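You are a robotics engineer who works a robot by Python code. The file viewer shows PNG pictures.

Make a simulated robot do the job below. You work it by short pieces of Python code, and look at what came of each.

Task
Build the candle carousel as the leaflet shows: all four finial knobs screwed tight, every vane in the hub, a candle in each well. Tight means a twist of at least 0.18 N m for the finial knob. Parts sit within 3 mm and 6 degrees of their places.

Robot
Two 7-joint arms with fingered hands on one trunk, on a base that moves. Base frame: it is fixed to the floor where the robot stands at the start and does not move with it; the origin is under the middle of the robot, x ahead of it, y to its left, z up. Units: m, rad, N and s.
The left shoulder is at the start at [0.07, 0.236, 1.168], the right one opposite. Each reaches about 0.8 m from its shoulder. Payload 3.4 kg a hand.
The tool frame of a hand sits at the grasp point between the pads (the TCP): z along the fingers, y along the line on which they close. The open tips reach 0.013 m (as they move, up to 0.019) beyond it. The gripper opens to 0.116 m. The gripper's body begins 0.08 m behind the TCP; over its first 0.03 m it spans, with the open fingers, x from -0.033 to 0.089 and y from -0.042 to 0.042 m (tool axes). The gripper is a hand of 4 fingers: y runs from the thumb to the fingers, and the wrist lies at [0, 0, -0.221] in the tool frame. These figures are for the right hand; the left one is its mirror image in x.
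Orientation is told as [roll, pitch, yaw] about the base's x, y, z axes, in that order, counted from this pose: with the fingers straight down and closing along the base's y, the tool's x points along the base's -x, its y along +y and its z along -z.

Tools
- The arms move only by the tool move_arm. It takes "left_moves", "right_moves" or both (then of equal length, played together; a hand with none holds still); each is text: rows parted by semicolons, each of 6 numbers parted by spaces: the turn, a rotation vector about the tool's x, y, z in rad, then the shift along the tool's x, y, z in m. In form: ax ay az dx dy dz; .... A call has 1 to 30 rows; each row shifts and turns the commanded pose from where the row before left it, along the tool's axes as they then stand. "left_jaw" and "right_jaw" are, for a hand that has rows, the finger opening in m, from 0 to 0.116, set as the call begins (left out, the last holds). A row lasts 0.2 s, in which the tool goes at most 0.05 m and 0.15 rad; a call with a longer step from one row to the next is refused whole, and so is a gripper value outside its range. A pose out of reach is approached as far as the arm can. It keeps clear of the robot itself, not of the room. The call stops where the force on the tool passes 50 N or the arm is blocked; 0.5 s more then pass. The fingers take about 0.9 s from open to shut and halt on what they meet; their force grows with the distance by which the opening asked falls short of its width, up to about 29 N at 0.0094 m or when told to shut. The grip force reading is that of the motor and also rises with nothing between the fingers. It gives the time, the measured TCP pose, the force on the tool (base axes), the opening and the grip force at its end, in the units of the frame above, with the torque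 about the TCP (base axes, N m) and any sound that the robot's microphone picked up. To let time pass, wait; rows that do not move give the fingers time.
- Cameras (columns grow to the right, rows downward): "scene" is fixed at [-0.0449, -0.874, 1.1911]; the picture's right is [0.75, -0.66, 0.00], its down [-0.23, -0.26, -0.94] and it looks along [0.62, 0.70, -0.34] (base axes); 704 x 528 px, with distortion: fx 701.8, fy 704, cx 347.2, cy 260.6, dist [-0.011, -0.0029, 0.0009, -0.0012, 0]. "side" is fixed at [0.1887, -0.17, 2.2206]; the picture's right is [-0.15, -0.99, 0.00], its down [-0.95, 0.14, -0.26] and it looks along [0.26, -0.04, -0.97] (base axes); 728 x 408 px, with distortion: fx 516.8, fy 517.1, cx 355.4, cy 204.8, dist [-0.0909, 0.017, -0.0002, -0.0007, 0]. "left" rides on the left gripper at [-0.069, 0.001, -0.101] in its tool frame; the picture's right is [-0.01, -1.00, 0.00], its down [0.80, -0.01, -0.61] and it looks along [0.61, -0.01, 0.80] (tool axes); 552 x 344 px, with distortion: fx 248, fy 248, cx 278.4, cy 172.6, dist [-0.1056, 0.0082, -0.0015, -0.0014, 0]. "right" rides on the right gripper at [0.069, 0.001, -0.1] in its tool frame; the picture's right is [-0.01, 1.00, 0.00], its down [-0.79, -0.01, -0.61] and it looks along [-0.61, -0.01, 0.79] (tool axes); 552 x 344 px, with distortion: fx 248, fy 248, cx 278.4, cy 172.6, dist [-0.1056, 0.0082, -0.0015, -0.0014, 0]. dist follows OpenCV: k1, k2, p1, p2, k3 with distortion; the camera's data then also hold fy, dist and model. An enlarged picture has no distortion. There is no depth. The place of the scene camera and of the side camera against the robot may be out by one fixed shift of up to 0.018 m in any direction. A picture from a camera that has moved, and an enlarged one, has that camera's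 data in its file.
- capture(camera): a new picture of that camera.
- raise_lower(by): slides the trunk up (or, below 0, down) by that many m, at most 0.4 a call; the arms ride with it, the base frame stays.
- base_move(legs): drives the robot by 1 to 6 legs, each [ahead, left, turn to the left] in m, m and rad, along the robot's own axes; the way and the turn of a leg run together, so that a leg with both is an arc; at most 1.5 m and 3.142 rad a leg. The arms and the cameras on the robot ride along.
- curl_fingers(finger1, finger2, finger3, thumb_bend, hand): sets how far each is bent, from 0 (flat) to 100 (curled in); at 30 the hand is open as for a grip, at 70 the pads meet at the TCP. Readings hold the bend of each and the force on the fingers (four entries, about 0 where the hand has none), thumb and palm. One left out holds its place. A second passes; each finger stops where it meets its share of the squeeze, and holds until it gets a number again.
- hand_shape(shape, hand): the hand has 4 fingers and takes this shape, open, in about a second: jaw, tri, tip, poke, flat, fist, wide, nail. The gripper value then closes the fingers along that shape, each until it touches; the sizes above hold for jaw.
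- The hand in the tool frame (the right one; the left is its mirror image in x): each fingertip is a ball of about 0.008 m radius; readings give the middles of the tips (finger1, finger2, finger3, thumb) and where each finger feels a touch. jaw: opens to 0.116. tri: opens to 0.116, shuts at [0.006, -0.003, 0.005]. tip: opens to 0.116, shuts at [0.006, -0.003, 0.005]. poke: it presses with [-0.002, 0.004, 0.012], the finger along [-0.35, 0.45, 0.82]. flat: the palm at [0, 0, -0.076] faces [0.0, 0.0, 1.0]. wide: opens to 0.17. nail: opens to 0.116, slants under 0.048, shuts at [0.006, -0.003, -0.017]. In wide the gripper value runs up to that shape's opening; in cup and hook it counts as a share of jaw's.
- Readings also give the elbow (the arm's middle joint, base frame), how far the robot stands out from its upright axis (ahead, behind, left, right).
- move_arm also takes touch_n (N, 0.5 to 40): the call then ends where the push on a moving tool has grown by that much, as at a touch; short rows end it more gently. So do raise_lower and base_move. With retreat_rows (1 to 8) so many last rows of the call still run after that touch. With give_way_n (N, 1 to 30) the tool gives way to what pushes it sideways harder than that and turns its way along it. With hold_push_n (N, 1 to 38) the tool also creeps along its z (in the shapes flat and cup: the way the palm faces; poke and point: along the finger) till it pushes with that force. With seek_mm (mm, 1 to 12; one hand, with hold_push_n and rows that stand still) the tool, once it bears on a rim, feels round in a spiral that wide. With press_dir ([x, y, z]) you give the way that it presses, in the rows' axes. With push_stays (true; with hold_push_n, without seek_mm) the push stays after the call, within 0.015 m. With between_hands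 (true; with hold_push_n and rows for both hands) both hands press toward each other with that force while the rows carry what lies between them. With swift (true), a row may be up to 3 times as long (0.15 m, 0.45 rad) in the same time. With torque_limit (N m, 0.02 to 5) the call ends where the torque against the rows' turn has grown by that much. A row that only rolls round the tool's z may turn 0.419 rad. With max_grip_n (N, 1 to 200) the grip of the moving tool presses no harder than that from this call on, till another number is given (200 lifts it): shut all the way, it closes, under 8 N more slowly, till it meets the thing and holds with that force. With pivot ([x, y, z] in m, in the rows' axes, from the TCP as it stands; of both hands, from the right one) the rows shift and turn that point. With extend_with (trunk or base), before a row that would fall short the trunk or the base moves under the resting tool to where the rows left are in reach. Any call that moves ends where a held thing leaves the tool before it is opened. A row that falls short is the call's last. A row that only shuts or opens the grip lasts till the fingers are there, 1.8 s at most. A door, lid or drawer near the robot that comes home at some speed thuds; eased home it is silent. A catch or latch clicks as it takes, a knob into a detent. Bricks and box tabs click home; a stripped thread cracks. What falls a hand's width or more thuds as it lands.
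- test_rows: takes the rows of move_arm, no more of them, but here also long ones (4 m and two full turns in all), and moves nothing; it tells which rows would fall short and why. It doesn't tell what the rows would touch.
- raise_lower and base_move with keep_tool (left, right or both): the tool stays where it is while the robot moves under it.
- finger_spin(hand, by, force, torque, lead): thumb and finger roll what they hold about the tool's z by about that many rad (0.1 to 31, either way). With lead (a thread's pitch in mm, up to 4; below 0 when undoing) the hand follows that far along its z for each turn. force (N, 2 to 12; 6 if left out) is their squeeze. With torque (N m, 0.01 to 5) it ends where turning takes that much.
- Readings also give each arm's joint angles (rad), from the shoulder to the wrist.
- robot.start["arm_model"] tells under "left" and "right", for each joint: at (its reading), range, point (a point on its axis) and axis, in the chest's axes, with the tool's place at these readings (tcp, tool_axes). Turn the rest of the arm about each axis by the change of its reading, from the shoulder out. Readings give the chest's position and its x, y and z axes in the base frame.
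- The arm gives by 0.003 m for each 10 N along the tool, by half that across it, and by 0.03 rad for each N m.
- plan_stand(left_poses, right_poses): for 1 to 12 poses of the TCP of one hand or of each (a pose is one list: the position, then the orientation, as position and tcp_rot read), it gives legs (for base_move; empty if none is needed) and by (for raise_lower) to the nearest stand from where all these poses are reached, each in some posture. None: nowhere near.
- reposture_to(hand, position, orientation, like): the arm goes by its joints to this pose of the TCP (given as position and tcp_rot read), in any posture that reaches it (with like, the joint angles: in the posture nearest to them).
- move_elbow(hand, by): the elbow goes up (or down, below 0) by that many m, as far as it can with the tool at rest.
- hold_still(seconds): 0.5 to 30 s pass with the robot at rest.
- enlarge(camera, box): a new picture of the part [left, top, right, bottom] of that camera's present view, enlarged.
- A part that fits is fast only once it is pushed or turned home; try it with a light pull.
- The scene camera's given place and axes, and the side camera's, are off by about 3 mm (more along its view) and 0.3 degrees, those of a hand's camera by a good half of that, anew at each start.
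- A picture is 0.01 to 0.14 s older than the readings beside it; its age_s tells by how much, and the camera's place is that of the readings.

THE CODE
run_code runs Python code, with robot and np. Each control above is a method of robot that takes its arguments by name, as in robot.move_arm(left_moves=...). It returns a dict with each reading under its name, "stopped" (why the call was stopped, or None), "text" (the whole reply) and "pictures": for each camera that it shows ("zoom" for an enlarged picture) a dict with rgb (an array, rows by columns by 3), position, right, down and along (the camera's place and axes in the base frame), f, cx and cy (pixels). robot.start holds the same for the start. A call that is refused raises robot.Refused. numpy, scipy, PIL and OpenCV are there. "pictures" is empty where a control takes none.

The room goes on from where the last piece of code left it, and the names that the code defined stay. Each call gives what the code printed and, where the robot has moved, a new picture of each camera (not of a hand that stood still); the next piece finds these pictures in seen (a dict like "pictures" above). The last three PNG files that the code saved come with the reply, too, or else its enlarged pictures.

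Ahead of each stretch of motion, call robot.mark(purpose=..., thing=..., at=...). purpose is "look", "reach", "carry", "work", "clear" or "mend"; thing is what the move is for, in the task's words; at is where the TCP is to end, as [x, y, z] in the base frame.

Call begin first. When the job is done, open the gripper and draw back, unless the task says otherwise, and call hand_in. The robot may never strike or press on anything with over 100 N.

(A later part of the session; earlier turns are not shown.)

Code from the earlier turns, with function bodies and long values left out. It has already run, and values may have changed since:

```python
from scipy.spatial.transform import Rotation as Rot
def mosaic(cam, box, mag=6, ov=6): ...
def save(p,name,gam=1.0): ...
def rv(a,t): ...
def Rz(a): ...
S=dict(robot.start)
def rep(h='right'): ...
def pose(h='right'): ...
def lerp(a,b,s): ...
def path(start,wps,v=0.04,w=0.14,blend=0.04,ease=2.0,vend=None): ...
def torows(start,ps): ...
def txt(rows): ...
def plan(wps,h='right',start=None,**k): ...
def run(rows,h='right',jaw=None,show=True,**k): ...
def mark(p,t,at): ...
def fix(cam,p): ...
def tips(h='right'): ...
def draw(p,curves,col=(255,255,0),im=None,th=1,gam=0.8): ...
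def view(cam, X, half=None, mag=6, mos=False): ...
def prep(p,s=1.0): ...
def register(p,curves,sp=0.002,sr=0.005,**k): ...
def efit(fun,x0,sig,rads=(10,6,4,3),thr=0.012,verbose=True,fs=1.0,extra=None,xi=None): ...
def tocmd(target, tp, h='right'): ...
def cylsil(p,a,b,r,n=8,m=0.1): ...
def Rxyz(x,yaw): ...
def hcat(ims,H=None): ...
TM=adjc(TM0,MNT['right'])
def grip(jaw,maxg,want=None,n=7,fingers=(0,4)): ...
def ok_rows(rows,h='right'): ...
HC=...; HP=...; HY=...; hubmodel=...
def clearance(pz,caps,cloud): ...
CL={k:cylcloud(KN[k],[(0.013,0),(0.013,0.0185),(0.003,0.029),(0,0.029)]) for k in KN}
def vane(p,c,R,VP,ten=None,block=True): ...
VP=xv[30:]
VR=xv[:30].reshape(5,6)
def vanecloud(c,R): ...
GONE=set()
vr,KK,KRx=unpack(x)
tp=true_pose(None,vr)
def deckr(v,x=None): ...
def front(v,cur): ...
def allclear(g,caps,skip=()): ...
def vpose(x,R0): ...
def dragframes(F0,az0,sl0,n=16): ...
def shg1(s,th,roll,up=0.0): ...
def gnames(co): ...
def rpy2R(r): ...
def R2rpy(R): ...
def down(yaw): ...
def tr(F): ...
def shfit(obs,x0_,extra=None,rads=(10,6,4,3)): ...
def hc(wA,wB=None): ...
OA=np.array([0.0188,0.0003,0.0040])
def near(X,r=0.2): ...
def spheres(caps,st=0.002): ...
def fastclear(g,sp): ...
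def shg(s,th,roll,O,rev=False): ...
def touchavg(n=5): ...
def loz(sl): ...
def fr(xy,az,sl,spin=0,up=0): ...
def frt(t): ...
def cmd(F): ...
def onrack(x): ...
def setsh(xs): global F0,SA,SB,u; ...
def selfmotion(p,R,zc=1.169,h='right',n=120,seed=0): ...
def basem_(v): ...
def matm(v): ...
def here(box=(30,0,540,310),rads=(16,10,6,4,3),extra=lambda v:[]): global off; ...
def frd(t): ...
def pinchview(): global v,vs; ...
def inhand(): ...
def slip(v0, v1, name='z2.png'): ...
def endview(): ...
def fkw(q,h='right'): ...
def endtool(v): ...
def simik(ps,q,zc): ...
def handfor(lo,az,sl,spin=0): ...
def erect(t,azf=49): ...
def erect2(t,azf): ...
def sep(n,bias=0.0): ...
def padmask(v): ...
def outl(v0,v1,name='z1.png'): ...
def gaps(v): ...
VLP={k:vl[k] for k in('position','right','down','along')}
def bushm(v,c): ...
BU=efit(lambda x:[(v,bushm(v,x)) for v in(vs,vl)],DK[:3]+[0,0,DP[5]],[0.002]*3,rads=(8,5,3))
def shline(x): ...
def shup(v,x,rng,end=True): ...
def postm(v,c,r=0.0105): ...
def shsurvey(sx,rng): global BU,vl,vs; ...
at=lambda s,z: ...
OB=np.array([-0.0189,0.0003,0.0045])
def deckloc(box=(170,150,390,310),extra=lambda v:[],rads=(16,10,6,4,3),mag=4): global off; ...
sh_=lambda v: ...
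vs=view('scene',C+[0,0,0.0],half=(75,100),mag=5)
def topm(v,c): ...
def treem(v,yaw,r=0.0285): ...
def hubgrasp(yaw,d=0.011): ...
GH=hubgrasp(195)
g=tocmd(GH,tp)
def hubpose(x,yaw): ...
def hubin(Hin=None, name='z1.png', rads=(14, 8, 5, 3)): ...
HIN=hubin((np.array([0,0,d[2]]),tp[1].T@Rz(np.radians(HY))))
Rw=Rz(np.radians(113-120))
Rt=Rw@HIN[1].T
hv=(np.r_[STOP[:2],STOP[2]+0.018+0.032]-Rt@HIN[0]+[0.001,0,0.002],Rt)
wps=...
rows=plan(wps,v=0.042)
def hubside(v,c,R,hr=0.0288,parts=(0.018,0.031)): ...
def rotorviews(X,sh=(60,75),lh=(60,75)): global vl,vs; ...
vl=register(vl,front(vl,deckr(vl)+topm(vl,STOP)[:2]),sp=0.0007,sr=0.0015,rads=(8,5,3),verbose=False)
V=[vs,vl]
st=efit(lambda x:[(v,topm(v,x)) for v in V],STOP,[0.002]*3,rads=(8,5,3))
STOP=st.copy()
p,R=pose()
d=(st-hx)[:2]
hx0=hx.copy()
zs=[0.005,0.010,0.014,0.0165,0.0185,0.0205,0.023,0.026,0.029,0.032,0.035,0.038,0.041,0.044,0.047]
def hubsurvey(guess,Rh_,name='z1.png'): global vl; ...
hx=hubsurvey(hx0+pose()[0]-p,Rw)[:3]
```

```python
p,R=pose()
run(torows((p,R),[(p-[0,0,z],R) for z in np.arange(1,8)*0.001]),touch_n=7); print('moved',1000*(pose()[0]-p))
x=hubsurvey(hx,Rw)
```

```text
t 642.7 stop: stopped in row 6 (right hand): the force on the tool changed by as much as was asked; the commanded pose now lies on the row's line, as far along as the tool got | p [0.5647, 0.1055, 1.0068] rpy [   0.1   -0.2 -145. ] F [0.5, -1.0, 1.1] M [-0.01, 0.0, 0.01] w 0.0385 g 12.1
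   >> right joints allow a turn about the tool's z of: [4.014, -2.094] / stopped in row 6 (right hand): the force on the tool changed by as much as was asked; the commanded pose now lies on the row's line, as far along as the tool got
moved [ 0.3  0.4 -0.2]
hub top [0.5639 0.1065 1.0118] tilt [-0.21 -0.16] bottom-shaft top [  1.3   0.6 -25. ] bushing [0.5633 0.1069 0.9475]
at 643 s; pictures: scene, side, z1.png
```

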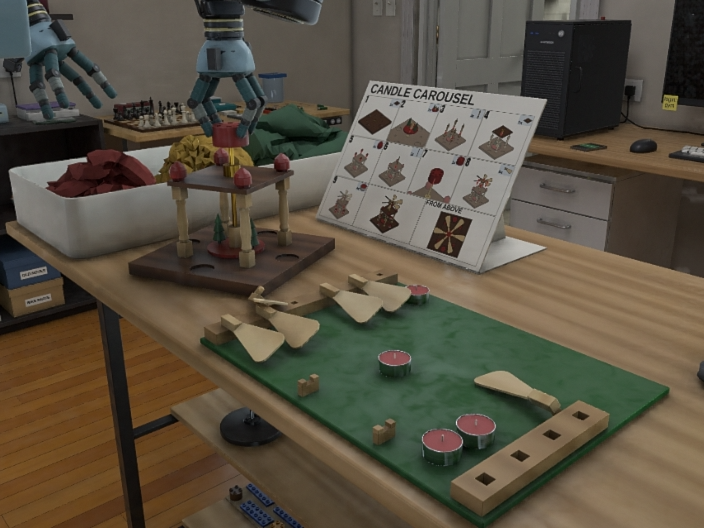

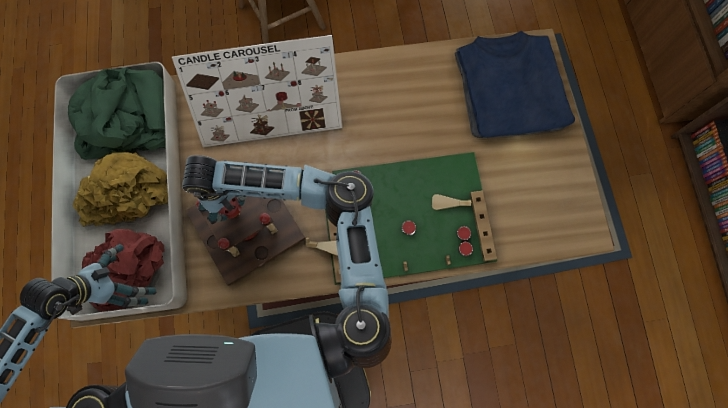

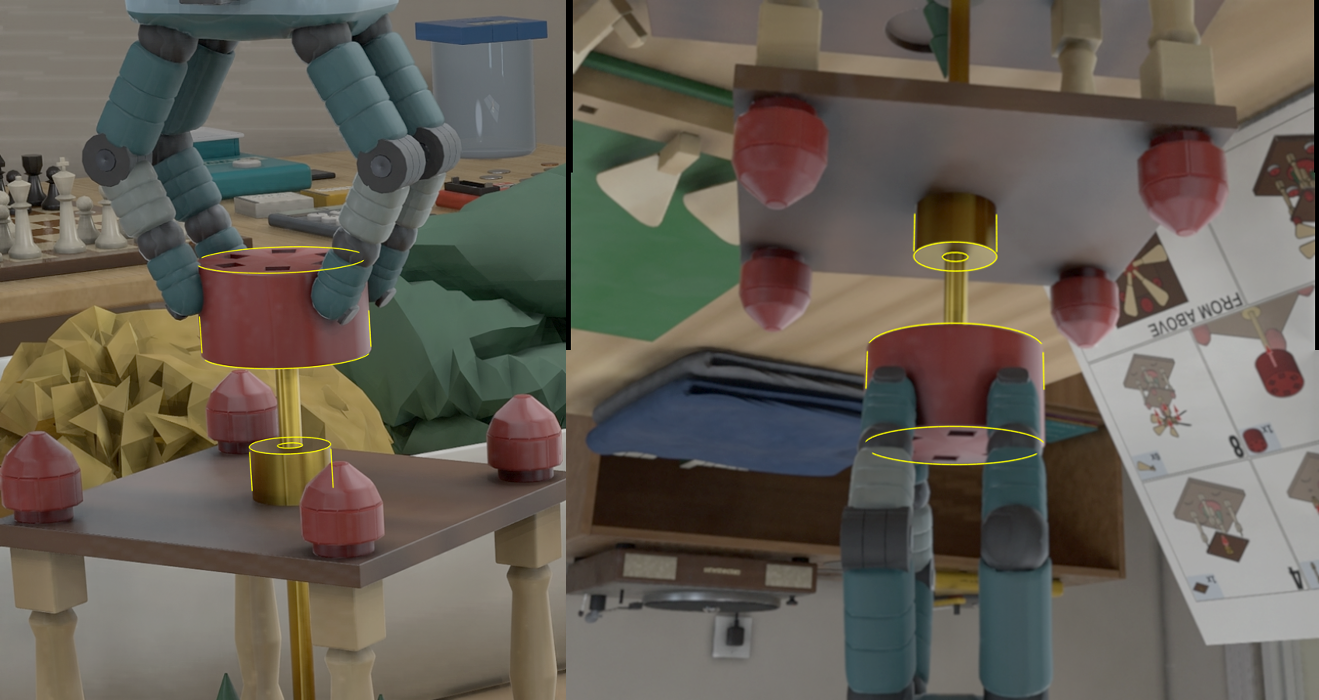

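```python
HUB=(x[:3].copy(),Rw.copy())
X=np.array([0.545,-0.49,0.80])
vs2=view('scene',X,half=(60,35)); prep(vs2); vt2=view('side',X,half=(40,30)); prep(vt2)
VT=[0.004,0.0125]
Rg=Rz(np.radians(88))@rv([0,1,0],np.radians(8))@rv([1,0,0],np.radians(-30))
save(hcat([(255*(q['rgb']/255.)**0.7).astype(np.uint8) for q in (vs2,vt2)],480),'z1.png'); print(vs2['rgb'].shape,vt2['rgb'].shape)
def vgrasp(V_,kind='I',xp=0.019,zp=0.0078,lam=22):
    c,Rv=V_; l=np.radians(lam); s=1 if kind=='I' else -1
    z=-Rv[:,2]*np.cos(l)+s*Rv[:,0]*np.sin(l); x=-s*Rv[:,0]*np.cos(l)-Rv[:,2]*np.sin(l); Q=np.c_[x,np.cross(z,x),z]
    return c+Rv@[xp,0,zp]-Q@OA,Q
OA=np.array([0.0188,0.0003,0.0046])
def rackv(i): return VR[i,:3].copy(),Rxyz(VR[i,3:],-90.4)
def slot(phi,up=0.0): return HUB[0]+[0.019*np.cos(np.radians(phi)),0.019*np.sin(np.radians(phi)),up],Rz(np.radians(phi))
def hcv(wA,wB):   # pair A on the part, pair B at its own opening
    return hc(wA,wB)
for i in (4,3,0,1):
    for kind in 'IO':
        g=vgrasp(rackv(i),kind); print(i,kind,allclear(g,hc(0.021),skip=(f'v{i}',))[:2],'B on own blade',round(1000*clearance(g,hc(0.02,-0.005)[6:12],CL[f'v{i}']),1))
p,R=pose()
for phi,kind in ((293,'I'),(233,'I'),(173,'I'),(113,'I'),(53,'I'),(-7,'O')):
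    g=vgrasp(slot(phi,0.03),kind); g2=vgrasp(slot(phi),kind); yaw=phi if kind=='I' else phi+180
    mid=(p,Rz(np.radians((yaw-215)/2))@R)
    print(phi,robot.test_rows(right_moves=txt(torows((p,R),[mid,g,g2])))['text'][:150].split('\n')[0])
```

```text
(534, 729, 3) (418, 745, 3)
4 I [('rack', 0.3), ('v3', 10.5)] B on own blade 1.3
4 O [('rack', 0.3), ('v3', 10.8)] B on own blade 5.7
3 I [('rack', 0.4), ('v4', 11.1)] B on own blade 1.3
3 O [('rack', 0.4), ('v4', 10.6)] B on own blade 5.7
0 I [('rack', -0.2), ('w2', 5.2)] B on own blade 1.3
0 O [('rack', -0.1), ('v1', 10.2)] B on own blade 5.7
1 I [('w2', -7.5), ('rack', -0.4)] B on own blade 1.3
1 O [('w2', -5.9), ('rack', -0.3)] B on own blade 5.7
293 every row is in reach
233 every row is in reach
173 every row is in reach
113 every row is in reach
53 every row is in reach
-7 every row is in reach
at 643 s; pictures: scene, side, z1.png
```

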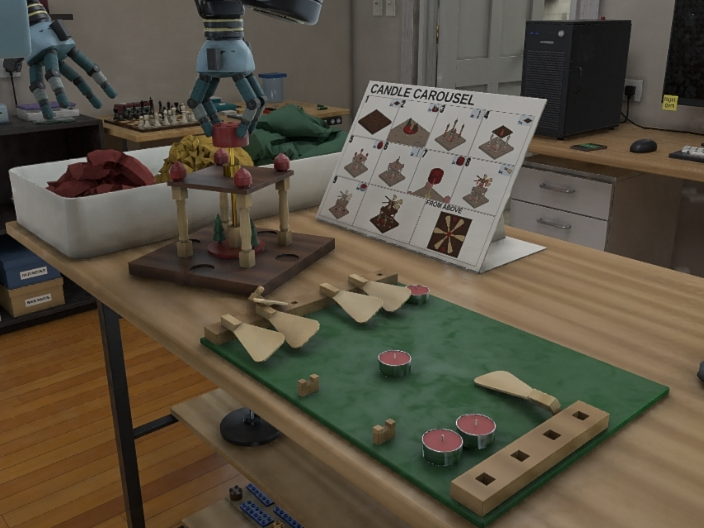

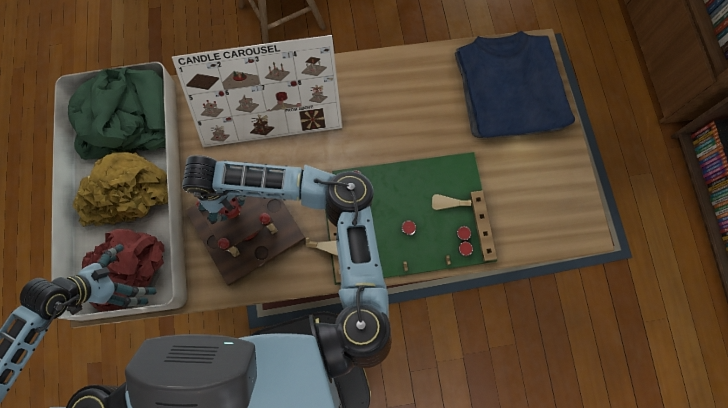

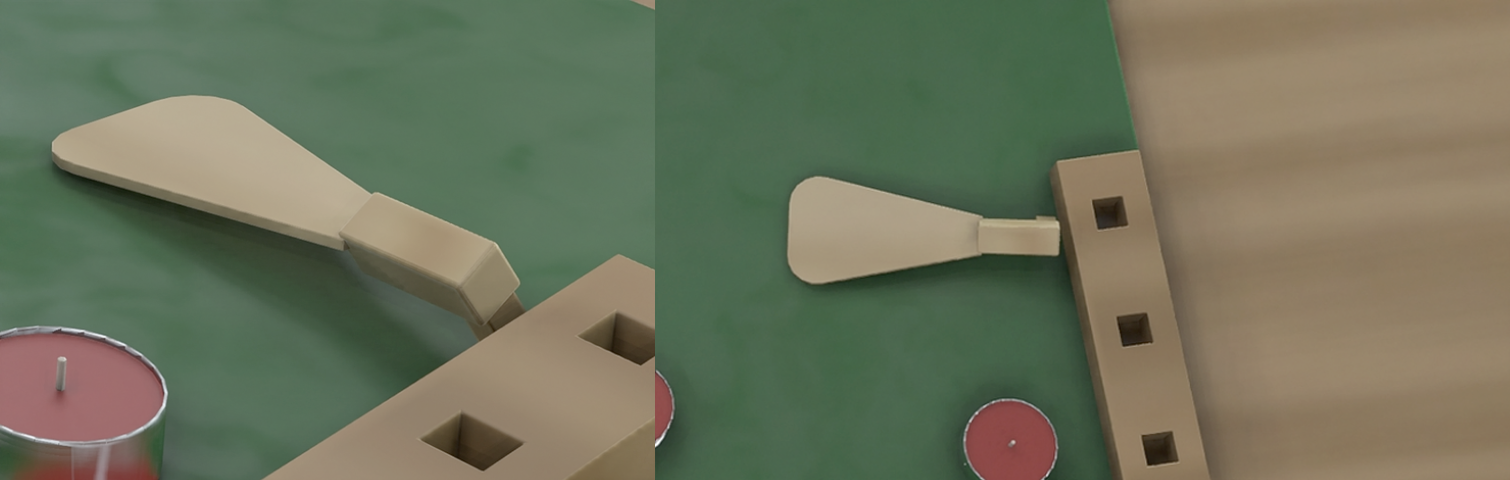

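```python
import inspect
from PIL import Image
P_={c:robot.capture(camera=c)['pictures'][c] for c in ['scene','side','left','right']}
save(hcat([P_['scene']['rgb'],P_['side']['rgb']],700),'z1.png')
save(hcat([P_['left']['rgb'],P_['right']['rgb']],560),'z2.png')
v_=view('scene',[0.52,-0.15,0.80],half=(170,110),mag=4)
save(v_['rgb'],'z3.png')
```

```text
at 643 s; pictures: z2.png, z3.png
```

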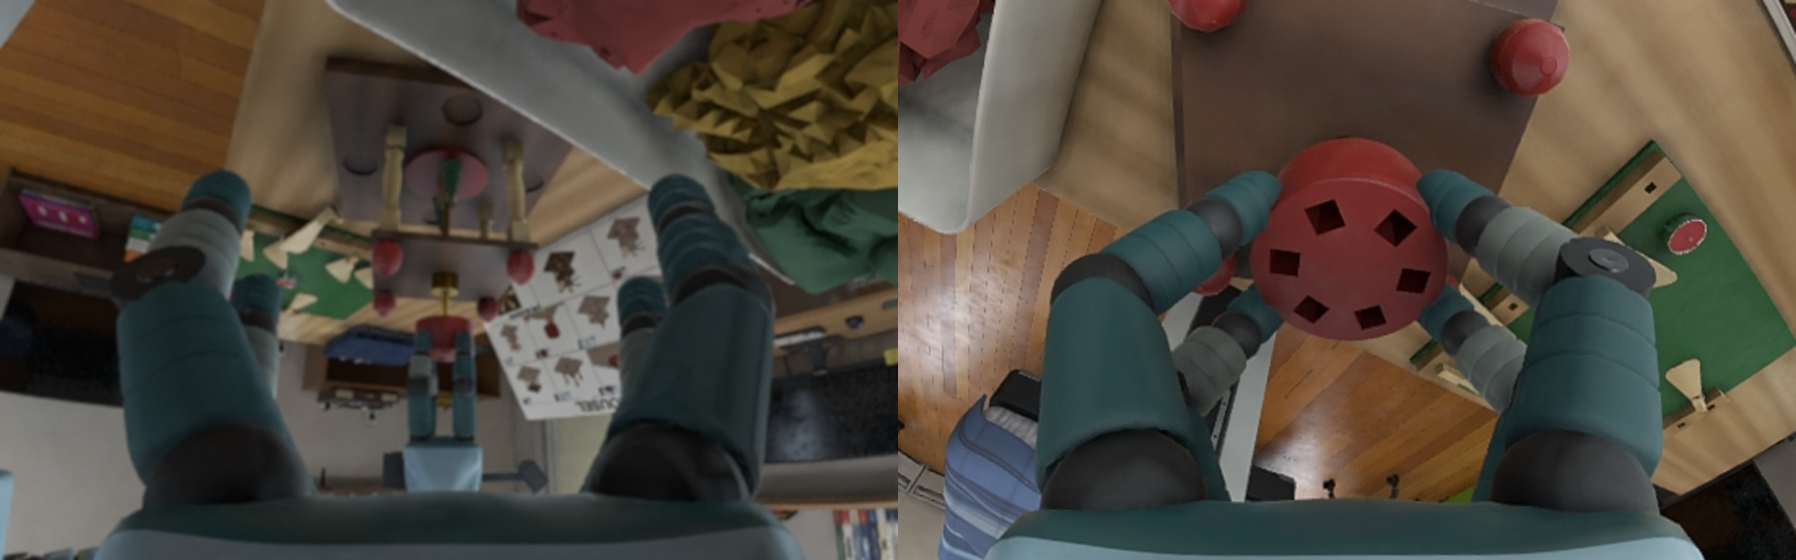

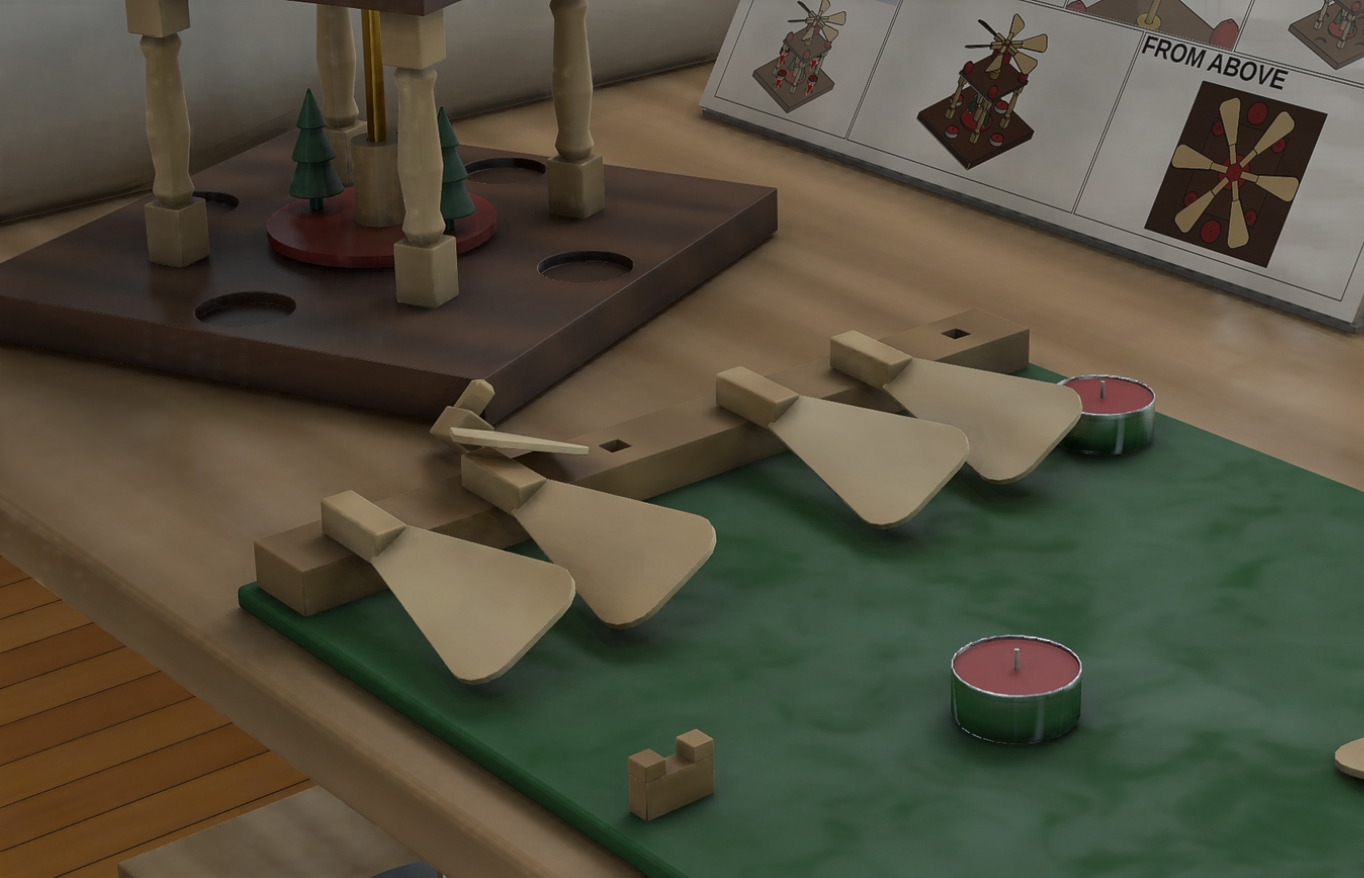

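```python
rep(); tips()
print(OA,OB,[k for k in CL],GONE)
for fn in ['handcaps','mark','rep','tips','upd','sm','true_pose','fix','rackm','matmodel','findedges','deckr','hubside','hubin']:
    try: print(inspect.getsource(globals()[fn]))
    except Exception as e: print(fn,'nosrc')
for lam in (20,22,25,28):
  for xp,zp in((0.019,0.0078),(0.021,0.0072),(0.016,0.0085)):
    G=vgrasp(rackv(3),'I',xp,zp,lam)
    own=vanecloud(*rackv(3)); bl=own[:26*13*2]
    print(lam,xp,zp,allclear(G,hc(0.020),skip=('v4',)),allclear(G,hc(0.009,0.0),skip=('v4',)),'own blade',round(1000*clearance(G,hc(0.020),bl),1),round(1000*clearance(G,hc(0.009,0.0),bl),1))
print(VR)
```

```text
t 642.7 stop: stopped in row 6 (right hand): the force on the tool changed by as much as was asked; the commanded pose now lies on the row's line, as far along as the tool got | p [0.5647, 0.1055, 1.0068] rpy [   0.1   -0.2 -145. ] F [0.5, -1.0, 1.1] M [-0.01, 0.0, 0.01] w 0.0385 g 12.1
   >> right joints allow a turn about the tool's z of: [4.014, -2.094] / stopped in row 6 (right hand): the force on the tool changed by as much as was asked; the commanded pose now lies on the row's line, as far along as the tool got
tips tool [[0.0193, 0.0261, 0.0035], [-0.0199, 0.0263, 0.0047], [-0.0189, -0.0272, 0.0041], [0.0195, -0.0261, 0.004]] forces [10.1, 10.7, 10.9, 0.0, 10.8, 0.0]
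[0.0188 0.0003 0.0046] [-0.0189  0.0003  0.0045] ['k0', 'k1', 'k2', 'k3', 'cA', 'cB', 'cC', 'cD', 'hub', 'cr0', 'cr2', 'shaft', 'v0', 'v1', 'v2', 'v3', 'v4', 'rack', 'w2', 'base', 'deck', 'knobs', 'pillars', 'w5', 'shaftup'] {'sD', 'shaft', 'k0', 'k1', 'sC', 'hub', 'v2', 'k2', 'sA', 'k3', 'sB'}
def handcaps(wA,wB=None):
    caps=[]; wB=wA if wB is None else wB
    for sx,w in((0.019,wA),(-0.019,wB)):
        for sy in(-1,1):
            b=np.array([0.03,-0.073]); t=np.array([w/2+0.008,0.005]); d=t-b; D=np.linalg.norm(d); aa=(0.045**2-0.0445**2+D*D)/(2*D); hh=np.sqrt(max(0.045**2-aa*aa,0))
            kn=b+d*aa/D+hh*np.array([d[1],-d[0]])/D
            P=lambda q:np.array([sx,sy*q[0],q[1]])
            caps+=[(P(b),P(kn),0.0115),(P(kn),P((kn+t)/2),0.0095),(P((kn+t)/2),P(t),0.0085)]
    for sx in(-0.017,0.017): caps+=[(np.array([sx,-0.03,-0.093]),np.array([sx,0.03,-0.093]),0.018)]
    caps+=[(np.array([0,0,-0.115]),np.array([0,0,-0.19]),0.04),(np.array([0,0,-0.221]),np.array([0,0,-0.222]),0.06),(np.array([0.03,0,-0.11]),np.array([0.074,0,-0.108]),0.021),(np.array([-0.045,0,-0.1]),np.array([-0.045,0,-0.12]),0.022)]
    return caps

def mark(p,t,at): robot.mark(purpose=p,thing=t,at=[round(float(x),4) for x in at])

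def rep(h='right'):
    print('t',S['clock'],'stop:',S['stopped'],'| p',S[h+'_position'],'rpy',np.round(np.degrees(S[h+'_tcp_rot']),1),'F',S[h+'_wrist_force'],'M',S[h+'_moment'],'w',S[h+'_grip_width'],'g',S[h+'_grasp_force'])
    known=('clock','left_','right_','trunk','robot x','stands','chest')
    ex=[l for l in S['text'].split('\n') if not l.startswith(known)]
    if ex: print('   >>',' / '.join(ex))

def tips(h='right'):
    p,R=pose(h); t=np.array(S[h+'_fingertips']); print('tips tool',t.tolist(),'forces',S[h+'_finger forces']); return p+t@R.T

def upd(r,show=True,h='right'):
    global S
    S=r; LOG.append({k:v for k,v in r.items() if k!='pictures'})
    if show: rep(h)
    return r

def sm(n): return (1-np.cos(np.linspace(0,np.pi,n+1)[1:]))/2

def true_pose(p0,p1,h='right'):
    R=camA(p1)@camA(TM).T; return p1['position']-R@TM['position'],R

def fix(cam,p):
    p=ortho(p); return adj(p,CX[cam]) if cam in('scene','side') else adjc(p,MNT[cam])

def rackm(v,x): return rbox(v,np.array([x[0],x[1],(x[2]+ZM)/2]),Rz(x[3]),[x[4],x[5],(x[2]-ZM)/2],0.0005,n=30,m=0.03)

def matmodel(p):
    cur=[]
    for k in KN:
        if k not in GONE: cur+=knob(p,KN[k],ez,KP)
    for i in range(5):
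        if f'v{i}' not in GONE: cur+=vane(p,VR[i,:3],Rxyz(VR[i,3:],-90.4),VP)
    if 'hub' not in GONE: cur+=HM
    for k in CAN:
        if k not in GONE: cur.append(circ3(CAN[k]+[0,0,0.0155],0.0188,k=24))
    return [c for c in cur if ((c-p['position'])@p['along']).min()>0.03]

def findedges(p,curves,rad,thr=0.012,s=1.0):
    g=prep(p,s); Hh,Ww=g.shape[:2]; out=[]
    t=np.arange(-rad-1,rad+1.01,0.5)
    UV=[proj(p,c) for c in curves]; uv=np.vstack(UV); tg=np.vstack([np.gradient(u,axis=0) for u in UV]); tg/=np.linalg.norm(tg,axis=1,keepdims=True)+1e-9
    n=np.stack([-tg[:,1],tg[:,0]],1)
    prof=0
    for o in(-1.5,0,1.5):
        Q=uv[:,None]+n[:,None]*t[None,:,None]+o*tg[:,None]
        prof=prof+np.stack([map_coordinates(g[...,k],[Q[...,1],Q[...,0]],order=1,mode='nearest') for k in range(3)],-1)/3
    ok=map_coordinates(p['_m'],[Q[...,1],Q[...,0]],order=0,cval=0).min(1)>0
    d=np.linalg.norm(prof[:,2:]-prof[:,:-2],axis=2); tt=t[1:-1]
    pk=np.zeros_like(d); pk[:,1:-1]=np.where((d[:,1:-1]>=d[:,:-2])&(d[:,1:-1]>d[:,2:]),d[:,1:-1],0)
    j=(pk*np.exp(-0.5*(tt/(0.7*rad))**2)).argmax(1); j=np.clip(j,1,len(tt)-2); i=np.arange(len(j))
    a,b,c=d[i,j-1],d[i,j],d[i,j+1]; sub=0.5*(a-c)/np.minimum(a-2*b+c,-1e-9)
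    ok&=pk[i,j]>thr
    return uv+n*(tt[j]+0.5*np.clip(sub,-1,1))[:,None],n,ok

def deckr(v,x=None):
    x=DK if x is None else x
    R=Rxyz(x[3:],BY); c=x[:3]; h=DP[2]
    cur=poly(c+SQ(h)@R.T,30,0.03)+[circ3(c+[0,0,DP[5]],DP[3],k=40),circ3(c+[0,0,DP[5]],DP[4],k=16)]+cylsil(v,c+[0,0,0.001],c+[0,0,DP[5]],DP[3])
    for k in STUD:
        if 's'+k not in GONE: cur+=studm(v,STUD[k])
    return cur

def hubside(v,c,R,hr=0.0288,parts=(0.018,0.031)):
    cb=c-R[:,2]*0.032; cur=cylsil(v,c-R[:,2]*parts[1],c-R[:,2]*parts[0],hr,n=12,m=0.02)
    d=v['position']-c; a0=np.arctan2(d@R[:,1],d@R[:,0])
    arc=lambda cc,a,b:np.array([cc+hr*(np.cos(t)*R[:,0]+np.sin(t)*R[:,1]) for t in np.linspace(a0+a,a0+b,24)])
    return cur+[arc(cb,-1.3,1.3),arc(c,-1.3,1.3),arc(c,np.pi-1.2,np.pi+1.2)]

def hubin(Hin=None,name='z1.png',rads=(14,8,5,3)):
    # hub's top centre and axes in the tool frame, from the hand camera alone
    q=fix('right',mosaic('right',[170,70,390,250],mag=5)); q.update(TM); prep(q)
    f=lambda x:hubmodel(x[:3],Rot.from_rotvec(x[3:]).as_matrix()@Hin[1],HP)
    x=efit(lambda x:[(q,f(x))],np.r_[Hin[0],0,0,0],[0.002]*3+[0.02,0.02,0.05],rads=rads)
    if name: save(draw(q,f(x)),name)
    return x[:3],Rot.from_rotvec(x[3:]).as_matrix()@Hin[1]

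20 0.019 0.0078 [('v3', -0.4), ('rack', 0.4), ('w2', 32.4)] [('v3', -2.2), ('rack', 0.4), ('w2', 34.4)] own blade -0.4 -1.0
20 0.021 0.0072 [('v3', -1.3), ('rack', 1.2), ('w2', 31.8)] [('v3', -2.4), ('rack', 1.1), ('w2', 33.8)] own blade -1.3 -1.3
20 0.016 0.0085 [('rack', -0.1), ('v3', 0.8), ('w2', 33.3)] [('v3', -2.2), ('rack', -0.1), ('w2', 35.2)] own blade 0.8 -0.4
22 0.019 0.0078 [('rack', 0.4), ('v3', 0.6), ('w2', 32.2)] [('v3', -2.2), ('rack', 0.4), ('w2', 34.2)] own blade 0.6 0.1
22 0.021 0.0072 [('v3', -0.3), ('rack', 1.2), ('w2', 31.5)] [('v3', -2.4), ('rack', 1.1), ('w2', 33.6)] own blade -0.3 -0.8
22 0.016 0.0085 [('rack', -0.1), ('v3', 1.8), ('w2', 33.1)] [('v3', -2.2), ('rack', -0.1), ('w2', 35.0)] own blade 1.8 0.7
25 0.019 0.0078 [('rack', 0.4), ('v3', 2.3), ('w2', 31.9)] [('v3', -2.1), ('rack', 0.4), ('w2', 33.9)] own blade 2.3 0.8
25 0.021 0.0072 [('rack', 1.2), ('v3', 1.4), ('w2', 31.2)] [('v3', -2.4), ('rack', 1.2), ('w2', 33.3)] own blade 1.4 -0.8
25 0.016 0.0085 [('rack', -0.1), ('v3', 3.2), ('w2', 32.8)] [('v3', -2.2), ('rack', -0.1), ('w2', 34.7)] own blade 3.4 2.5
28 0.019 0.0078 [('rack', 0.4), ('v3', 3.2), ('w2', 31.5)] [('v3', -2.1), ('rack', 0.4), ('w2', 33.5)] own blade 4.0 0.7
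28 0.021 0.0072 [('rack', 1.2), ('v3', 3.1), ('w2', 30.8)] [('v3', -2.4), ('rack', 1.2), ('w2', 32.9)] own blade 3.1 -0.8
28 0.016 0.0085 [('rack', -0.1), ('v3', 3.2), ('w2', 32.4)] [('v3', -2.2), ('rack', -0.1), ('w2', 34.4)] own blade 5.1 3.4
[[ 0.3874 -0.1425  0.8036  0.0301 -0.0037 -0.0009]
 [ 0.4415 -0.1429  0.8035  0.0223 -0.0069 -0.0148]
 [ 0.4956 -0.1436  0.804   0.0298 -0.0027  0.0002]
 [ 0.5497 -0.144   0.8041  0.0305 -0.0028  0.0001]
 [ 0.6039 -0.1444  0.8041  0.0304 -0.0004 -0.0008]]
at 643 s; pictures: none, as the robot has not moved
```

```python
def vg(V_,kind='I'): return vgrasp(V_,kind,0.019,0.0078,27)
G=vg(rackv(4)); offm=np.array([-0.0015,-0.001,-0.0023])
hov=(G[0]-offm+[0,0,0.022],G[1])
st=pose()
mid=lerp((st[0]+[0,0,0.035],st[1]),(hov[0]+[0,0,0.02],hov[1]),0.55); mid=(np.array([mid[0][0]+0.01,-0.07,1.0]),mid[1])
wps=[(st[0]+[0,0,0.04],st[1],0.015),(mid[0],mid[1],0.07),(hov[0]+[0,0,0.03],hov[1],0.03),hov]
ps=path(st,wps,v=0.04,w=0.14)
for p_ in ps: print(np.round(p_[0],3),allclear(p_,hc(0.05),skip=('shaftup',)))
print(ok_rows(torows(st,ps)))
```

```text
[0.565 0.106 1.019] [('knobs', 62.1), ('deck', 76.1), ('pillars', 90.6)]
[0.565 0.102 1.042] [('knobs', 80.7), ('deck', 99.2), ('pillars', 112.3)]
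[0.572 0.067 1.036] [('knobs', 74.3), ('deck', 91.7), ('pillars', 106.6)]
[0.578 0.032 1.027] [('knobs', 56.5), ('deck', 81.0), ('pillars', 93.1)]
[ 0.585 -0.003  1.018] [('knobs', 51.4), ('deck', 70.5), ('pillars', 82.4)]
[ 0.59  -0.038  1.006] [('knobs', 51.5), ('deck', 64.9), ('pillars', 75.8)]
[ 0.595 -0.069  0.988] [('knobs', 62.6), ('deck', 71.5), ('pillars', 81.1)]
[ 0.599 -0.098  0.966] [('knobs', 72.8), ('deck', 81.6), ('pillars', 91.6)]
[ 0.601 -0.123  0.939] [('deck', 87.2), ('knobs', 88.5), ('pillars', 99.7)]
[ 0.603 -0.148  0.912] [('deck', 75.8), ('v3', 76.4), ('knobs', 78.3)]
[ 0.604 -0.171  0.883] [('v3', 48.3), ('v4', 51.8), ('rack', 58.4)]
[ 0.605 -0.178  0.86 ] [('v3', 27.1), ('v4', 32.3), ('rack', 35.6)]
[ 0.605 -0.178  0.848] [('v3', 16.9), ('rack', 23.4), ('v4', 23.7)]
True
at 643 s; pictures: scene, side
```

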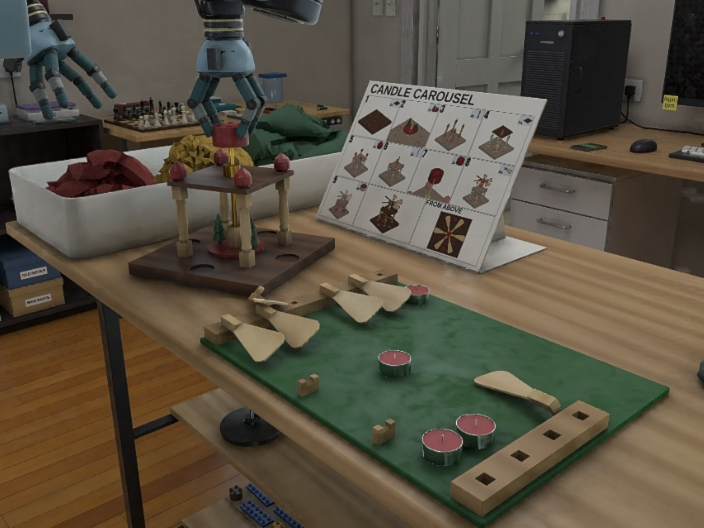

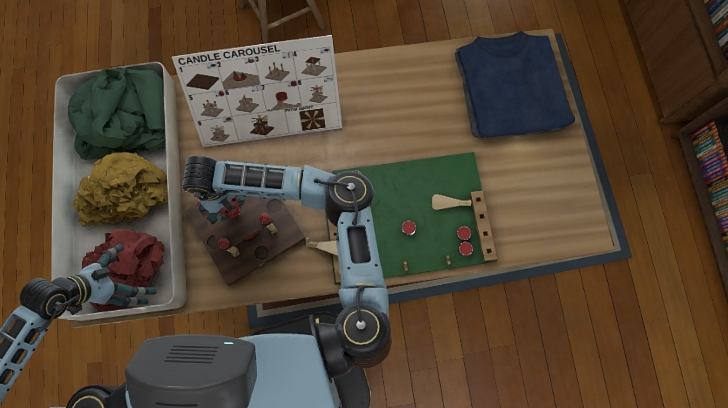

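```python
st=pose()
mark('clear','hub',st[0]+[0,0,0.03])
run([np.zeros(6)]*2,jaw=0.056); tips()
if max(S['right_finger forces'])<0.6:
    run(plan([(pose()[0]+[0,0,0.03],pose()[1])],v=0.03,ease=1.0))
    mark('reach','vane',hov[0])
    run(plan([(pose()[0]+[0,0,0.008],pose()[1],0.008),(mid[0],mid[1],0.07),(hov[0]+[0,0,0.03],hov[1],0.03),hov],v=0.04,w=0.14),jaw=0.022)
    tips()
    off=offm.copy()
    here()
    save(draw(vr,matm(vr)),'z1.png')
```

```text
t 643.9 stop: None | p [0.5649, 0.1054, 1.0063] rpy [   0.2   -0.2 -145. ] F [0.9, -0.1, -0.5] M [0.0, 0.0, -0.03] w 0.0559 g 0.0
   >> right joints allow a turn about the tool's z of: [4.014, -2.094]
tips tool [[0.0186, 0.0366, 0.0041], [-0.0191, 0.0362, 0.0048], [-0.0196, -0.0363, 0.0042], [0.0192, -0.0363, 0.0036]] forces [0.0, 0.0, 0.0, 0.1, 0.0, 0.1]
t 645.0 stop: None | p [0.5629, 0.1046, 1.0364] rpy [   0.2   -0.2 -145. ] F [0.2, 0.4, -0.6] M [-0.01, -0.01, -0.03] w 0.0559 g 0.0
   >> right joints allow a turn about the tool's z of: [4.014, -2.094]
t 648.0 stop: None | p [0.6088, -0.1778, 0.8496] rpy [  0.  -25.6 -90.5] F [0.4, -0.6, 0.8] M [0.03, 0.01, 0.02] w 0.0213 g 0.1
   >> right joints allow a turn about the tool's z of: [5.411, -0.873]
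tips tool [[0.0187, 0.0193, 0.0045], [-0.0185, 0.0185, 0.0054], [-0.0188, -0.0187, 0.0045], [0.0189, -0.0189, 0.005]] forces [0.1, 0.1, 0.0, 0.1, 0.2, 0.0]
fit n 316 med|r| 0.5 inl 0.84 x [-0.0008 -0.0008  0.001   0.004  -0.0017  0.0008] sd [0.0001 0.0001 0.0001 0.0009 0.0005 0.0004]
true-read [-2.0726 -1.5293 -1.7159]
at 648 s; pictures: scene, right, side, z1.png
```

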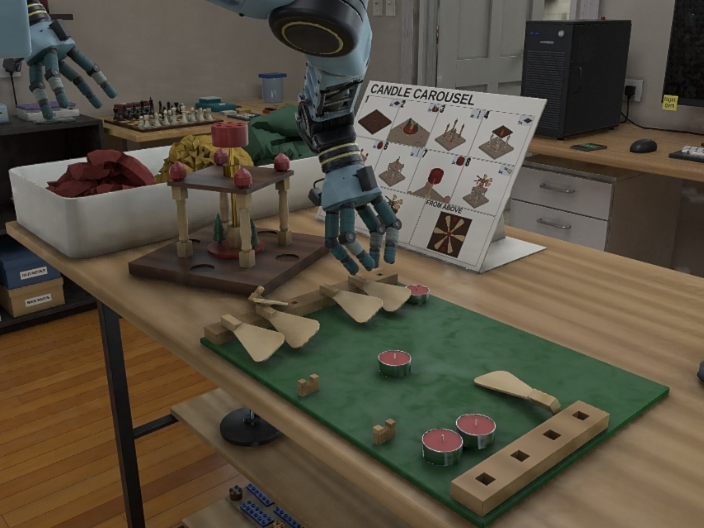

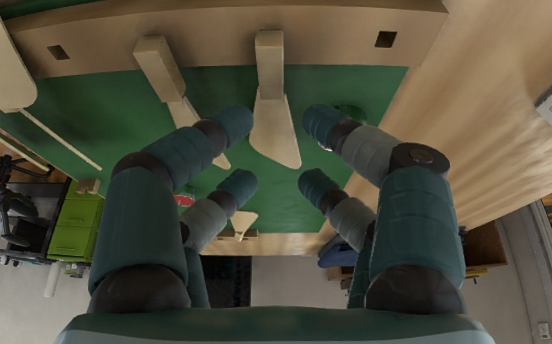

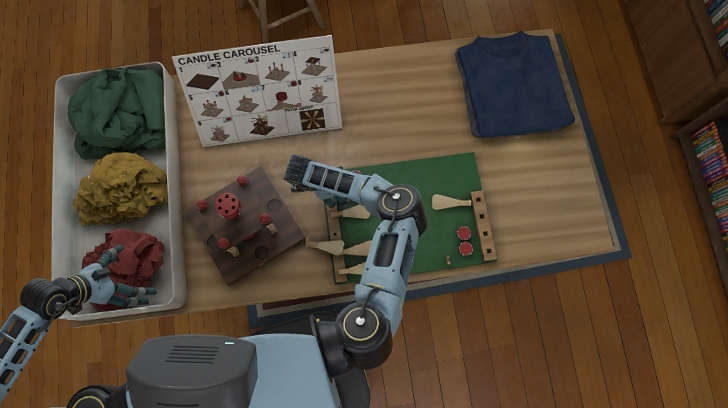

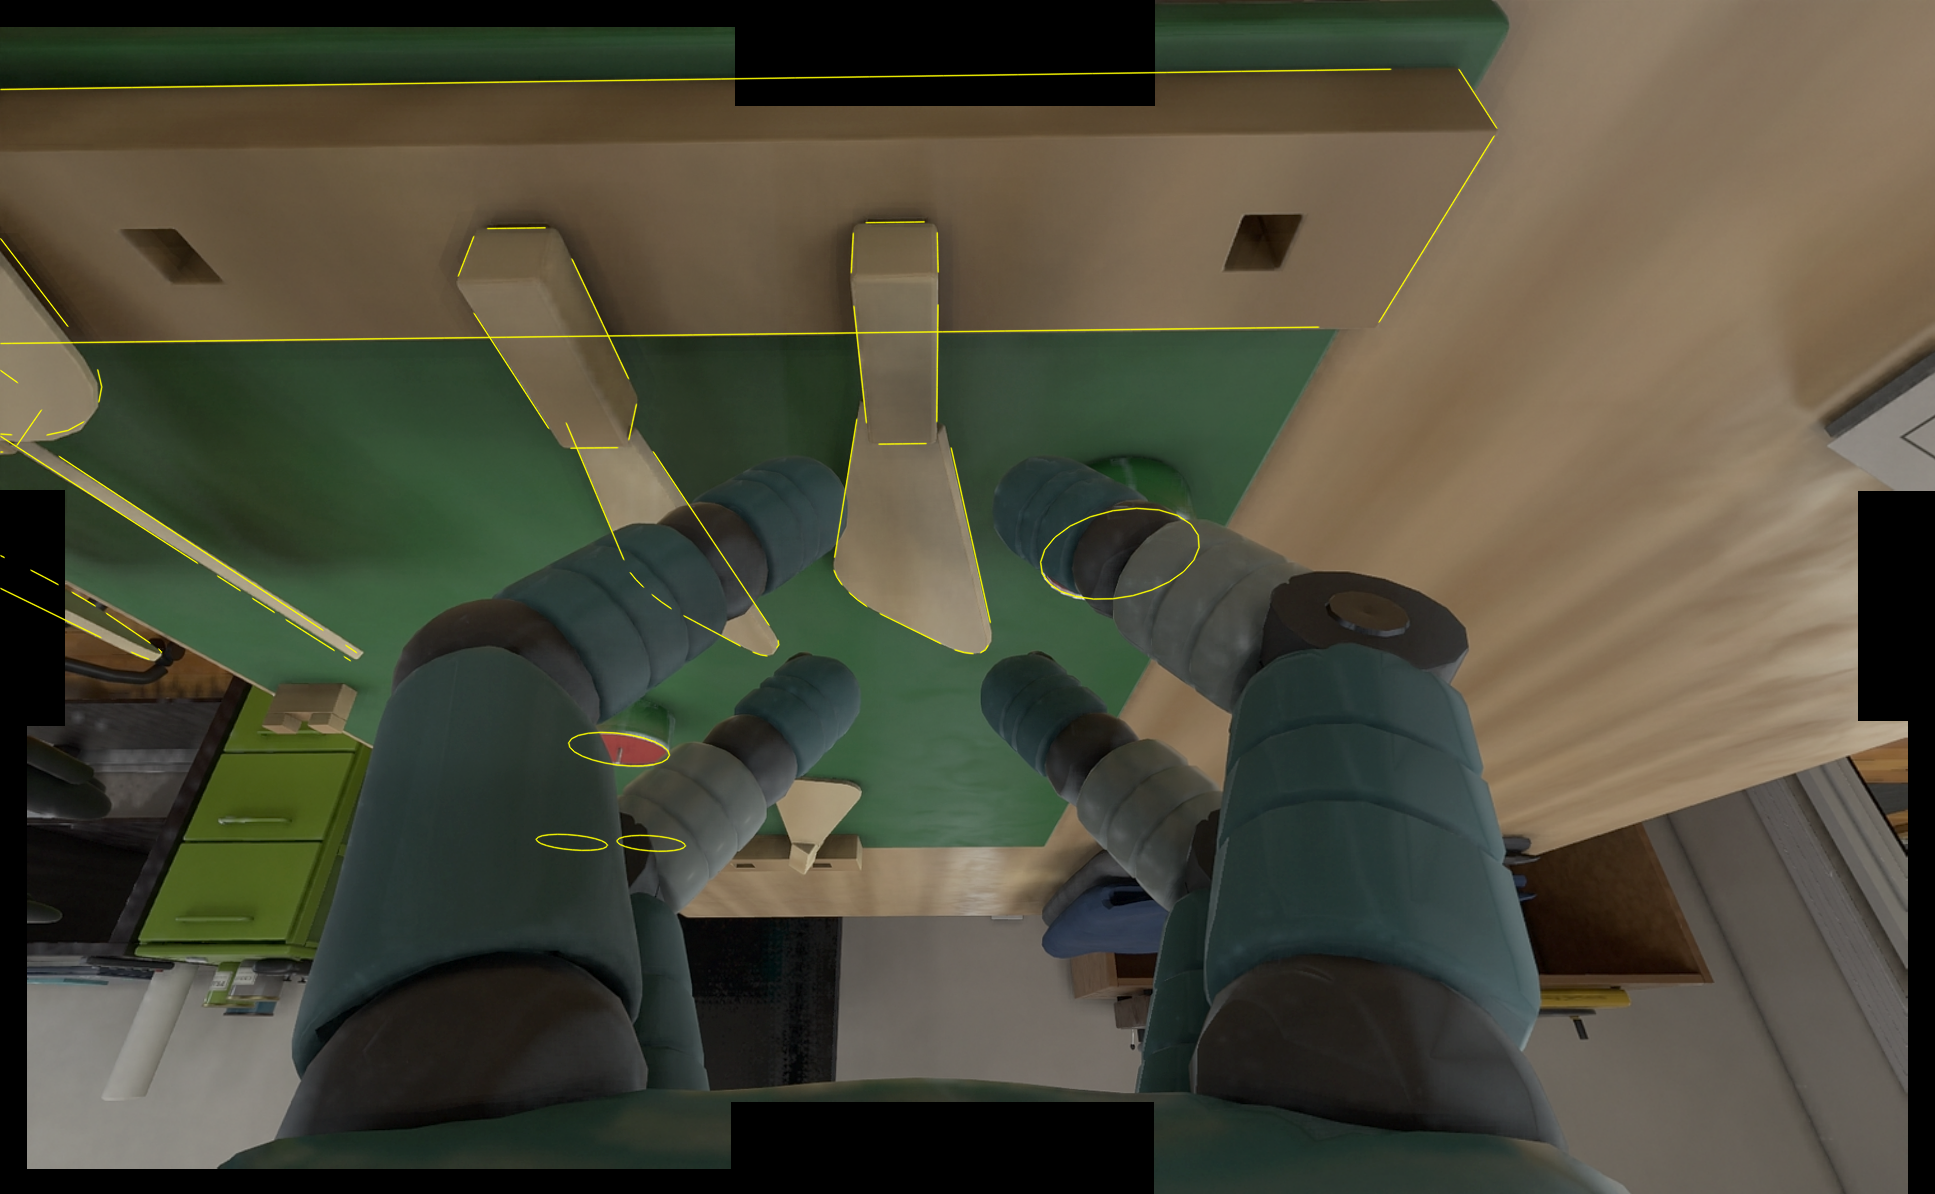

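```python
def vanein(Vw=None,Vin=None,box=(200,20,360,200),ten=None,name='z1.png',rads=(16,8,5,3),sr=0.03,sp=0.002,mag=5):
    # vane pose in the tool frame from the hand camera alone
    global vq
    if Vin is None: Vin=(tp[1].T@(Vw[0]-tp[0]),tp[1].T@Vw[1])
    vq=fix('right',mosaic('right',list(box),mag=mag)); vq.update(TM); prep(vq)
    x=efit(lambda x:[(vq,vane(vq,*vpose(x,Vin[1]),VP,ten))],np.r_[Vin[0],0,0,0],[sp]*3+[sr]*3,rads=rads,verbose=True)
    out=vpose(x,Vin[1])
    if name: save(draw(vq,vane(vq,*out,VP,ten)),name)
    return out
Vin=vanein(rackv(4))
Vw=(tp[0]+tp[1]@Vin[0],tp[1]@Vin[1]); print(Vw[0],rackv(4)[0],np.degrees(Rot.from_matrix(rackv(4)[1].T@Vw[1]).as_rotvec()))
tg=tocmd(G,tp); st=pose()
print(1000*(tg[0]-st[0]),np.degrees(Rot.from_matrix(st[1].T@tg[1]).as_rotvec()))
mark('reach','vane',tg[0])
run(plan([(tg[0]+[0,0,0.012],tg[1],0.005),tg],v=0.008,ease=1.0),touch_n=3); tips()
here()
print('err',1000*(tp[0]-G[0]),'pair A in vane',1000*rackv(4)[1].T@(tp[0]+tp[1]@OA-rackv(4)[0]))
save(draw(vr,matm(vr))[100:700,400:1000],'z2.png')
```

```text
fit n 78 med|r| 0.37 inl 0.92 x [ 0.0502 -0.0031  0.0246 -0.0068  0.0018  0.0046] sd [0.0001 0.     0.0004 0.0033 0.0023 0.0021]
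[ 0.604  -0.1444  0.8042] [ 0.6039 -0.1444  0.8041] [ 0.4685  0.1053 -0.0555]
[ -3.3743   0.7071 -24.3954] [ 0.0876  0.0623 -0.0188]
t 649.7 stop: None | p [0.604, -0.1771, 0.824] rpy [  0.1 -25.6 -90.6] F [-0.1, -0.2, -0.4] M [0.02, 0.02, -0.02] w 0.0213 g 0.1
   >> right joints allow a turn about the tool's z of: [5.411, -0.873]
tips tool [[0.0187, 0.0193, 0.0045], [-0.0185, 0.0185, 0.0054], [-0.0188, -0.0187, 0.0045], [0.0189, -0.0189, 0.005]] forces [0.0, 0.0, 0.1, 0.1, 0.0, 0.0]
fit n 288 med|r| 0.49 inl 0.85 x [ 0.0014 -0.0003  0.0011  0.0039 -0.0019  0.0018] sd [0.0001 0.0001 0.0001 0.0009 0.0005 0.0005]
true-read [-0.4136 -1.6055 -1.0701]
err [ 0.2332 -0.0832 -0.5588] pair A in vane [19.1143  0.2696  7.2263]
at 650 s; pictures: scene, right, side, z1.png, z2.png
```

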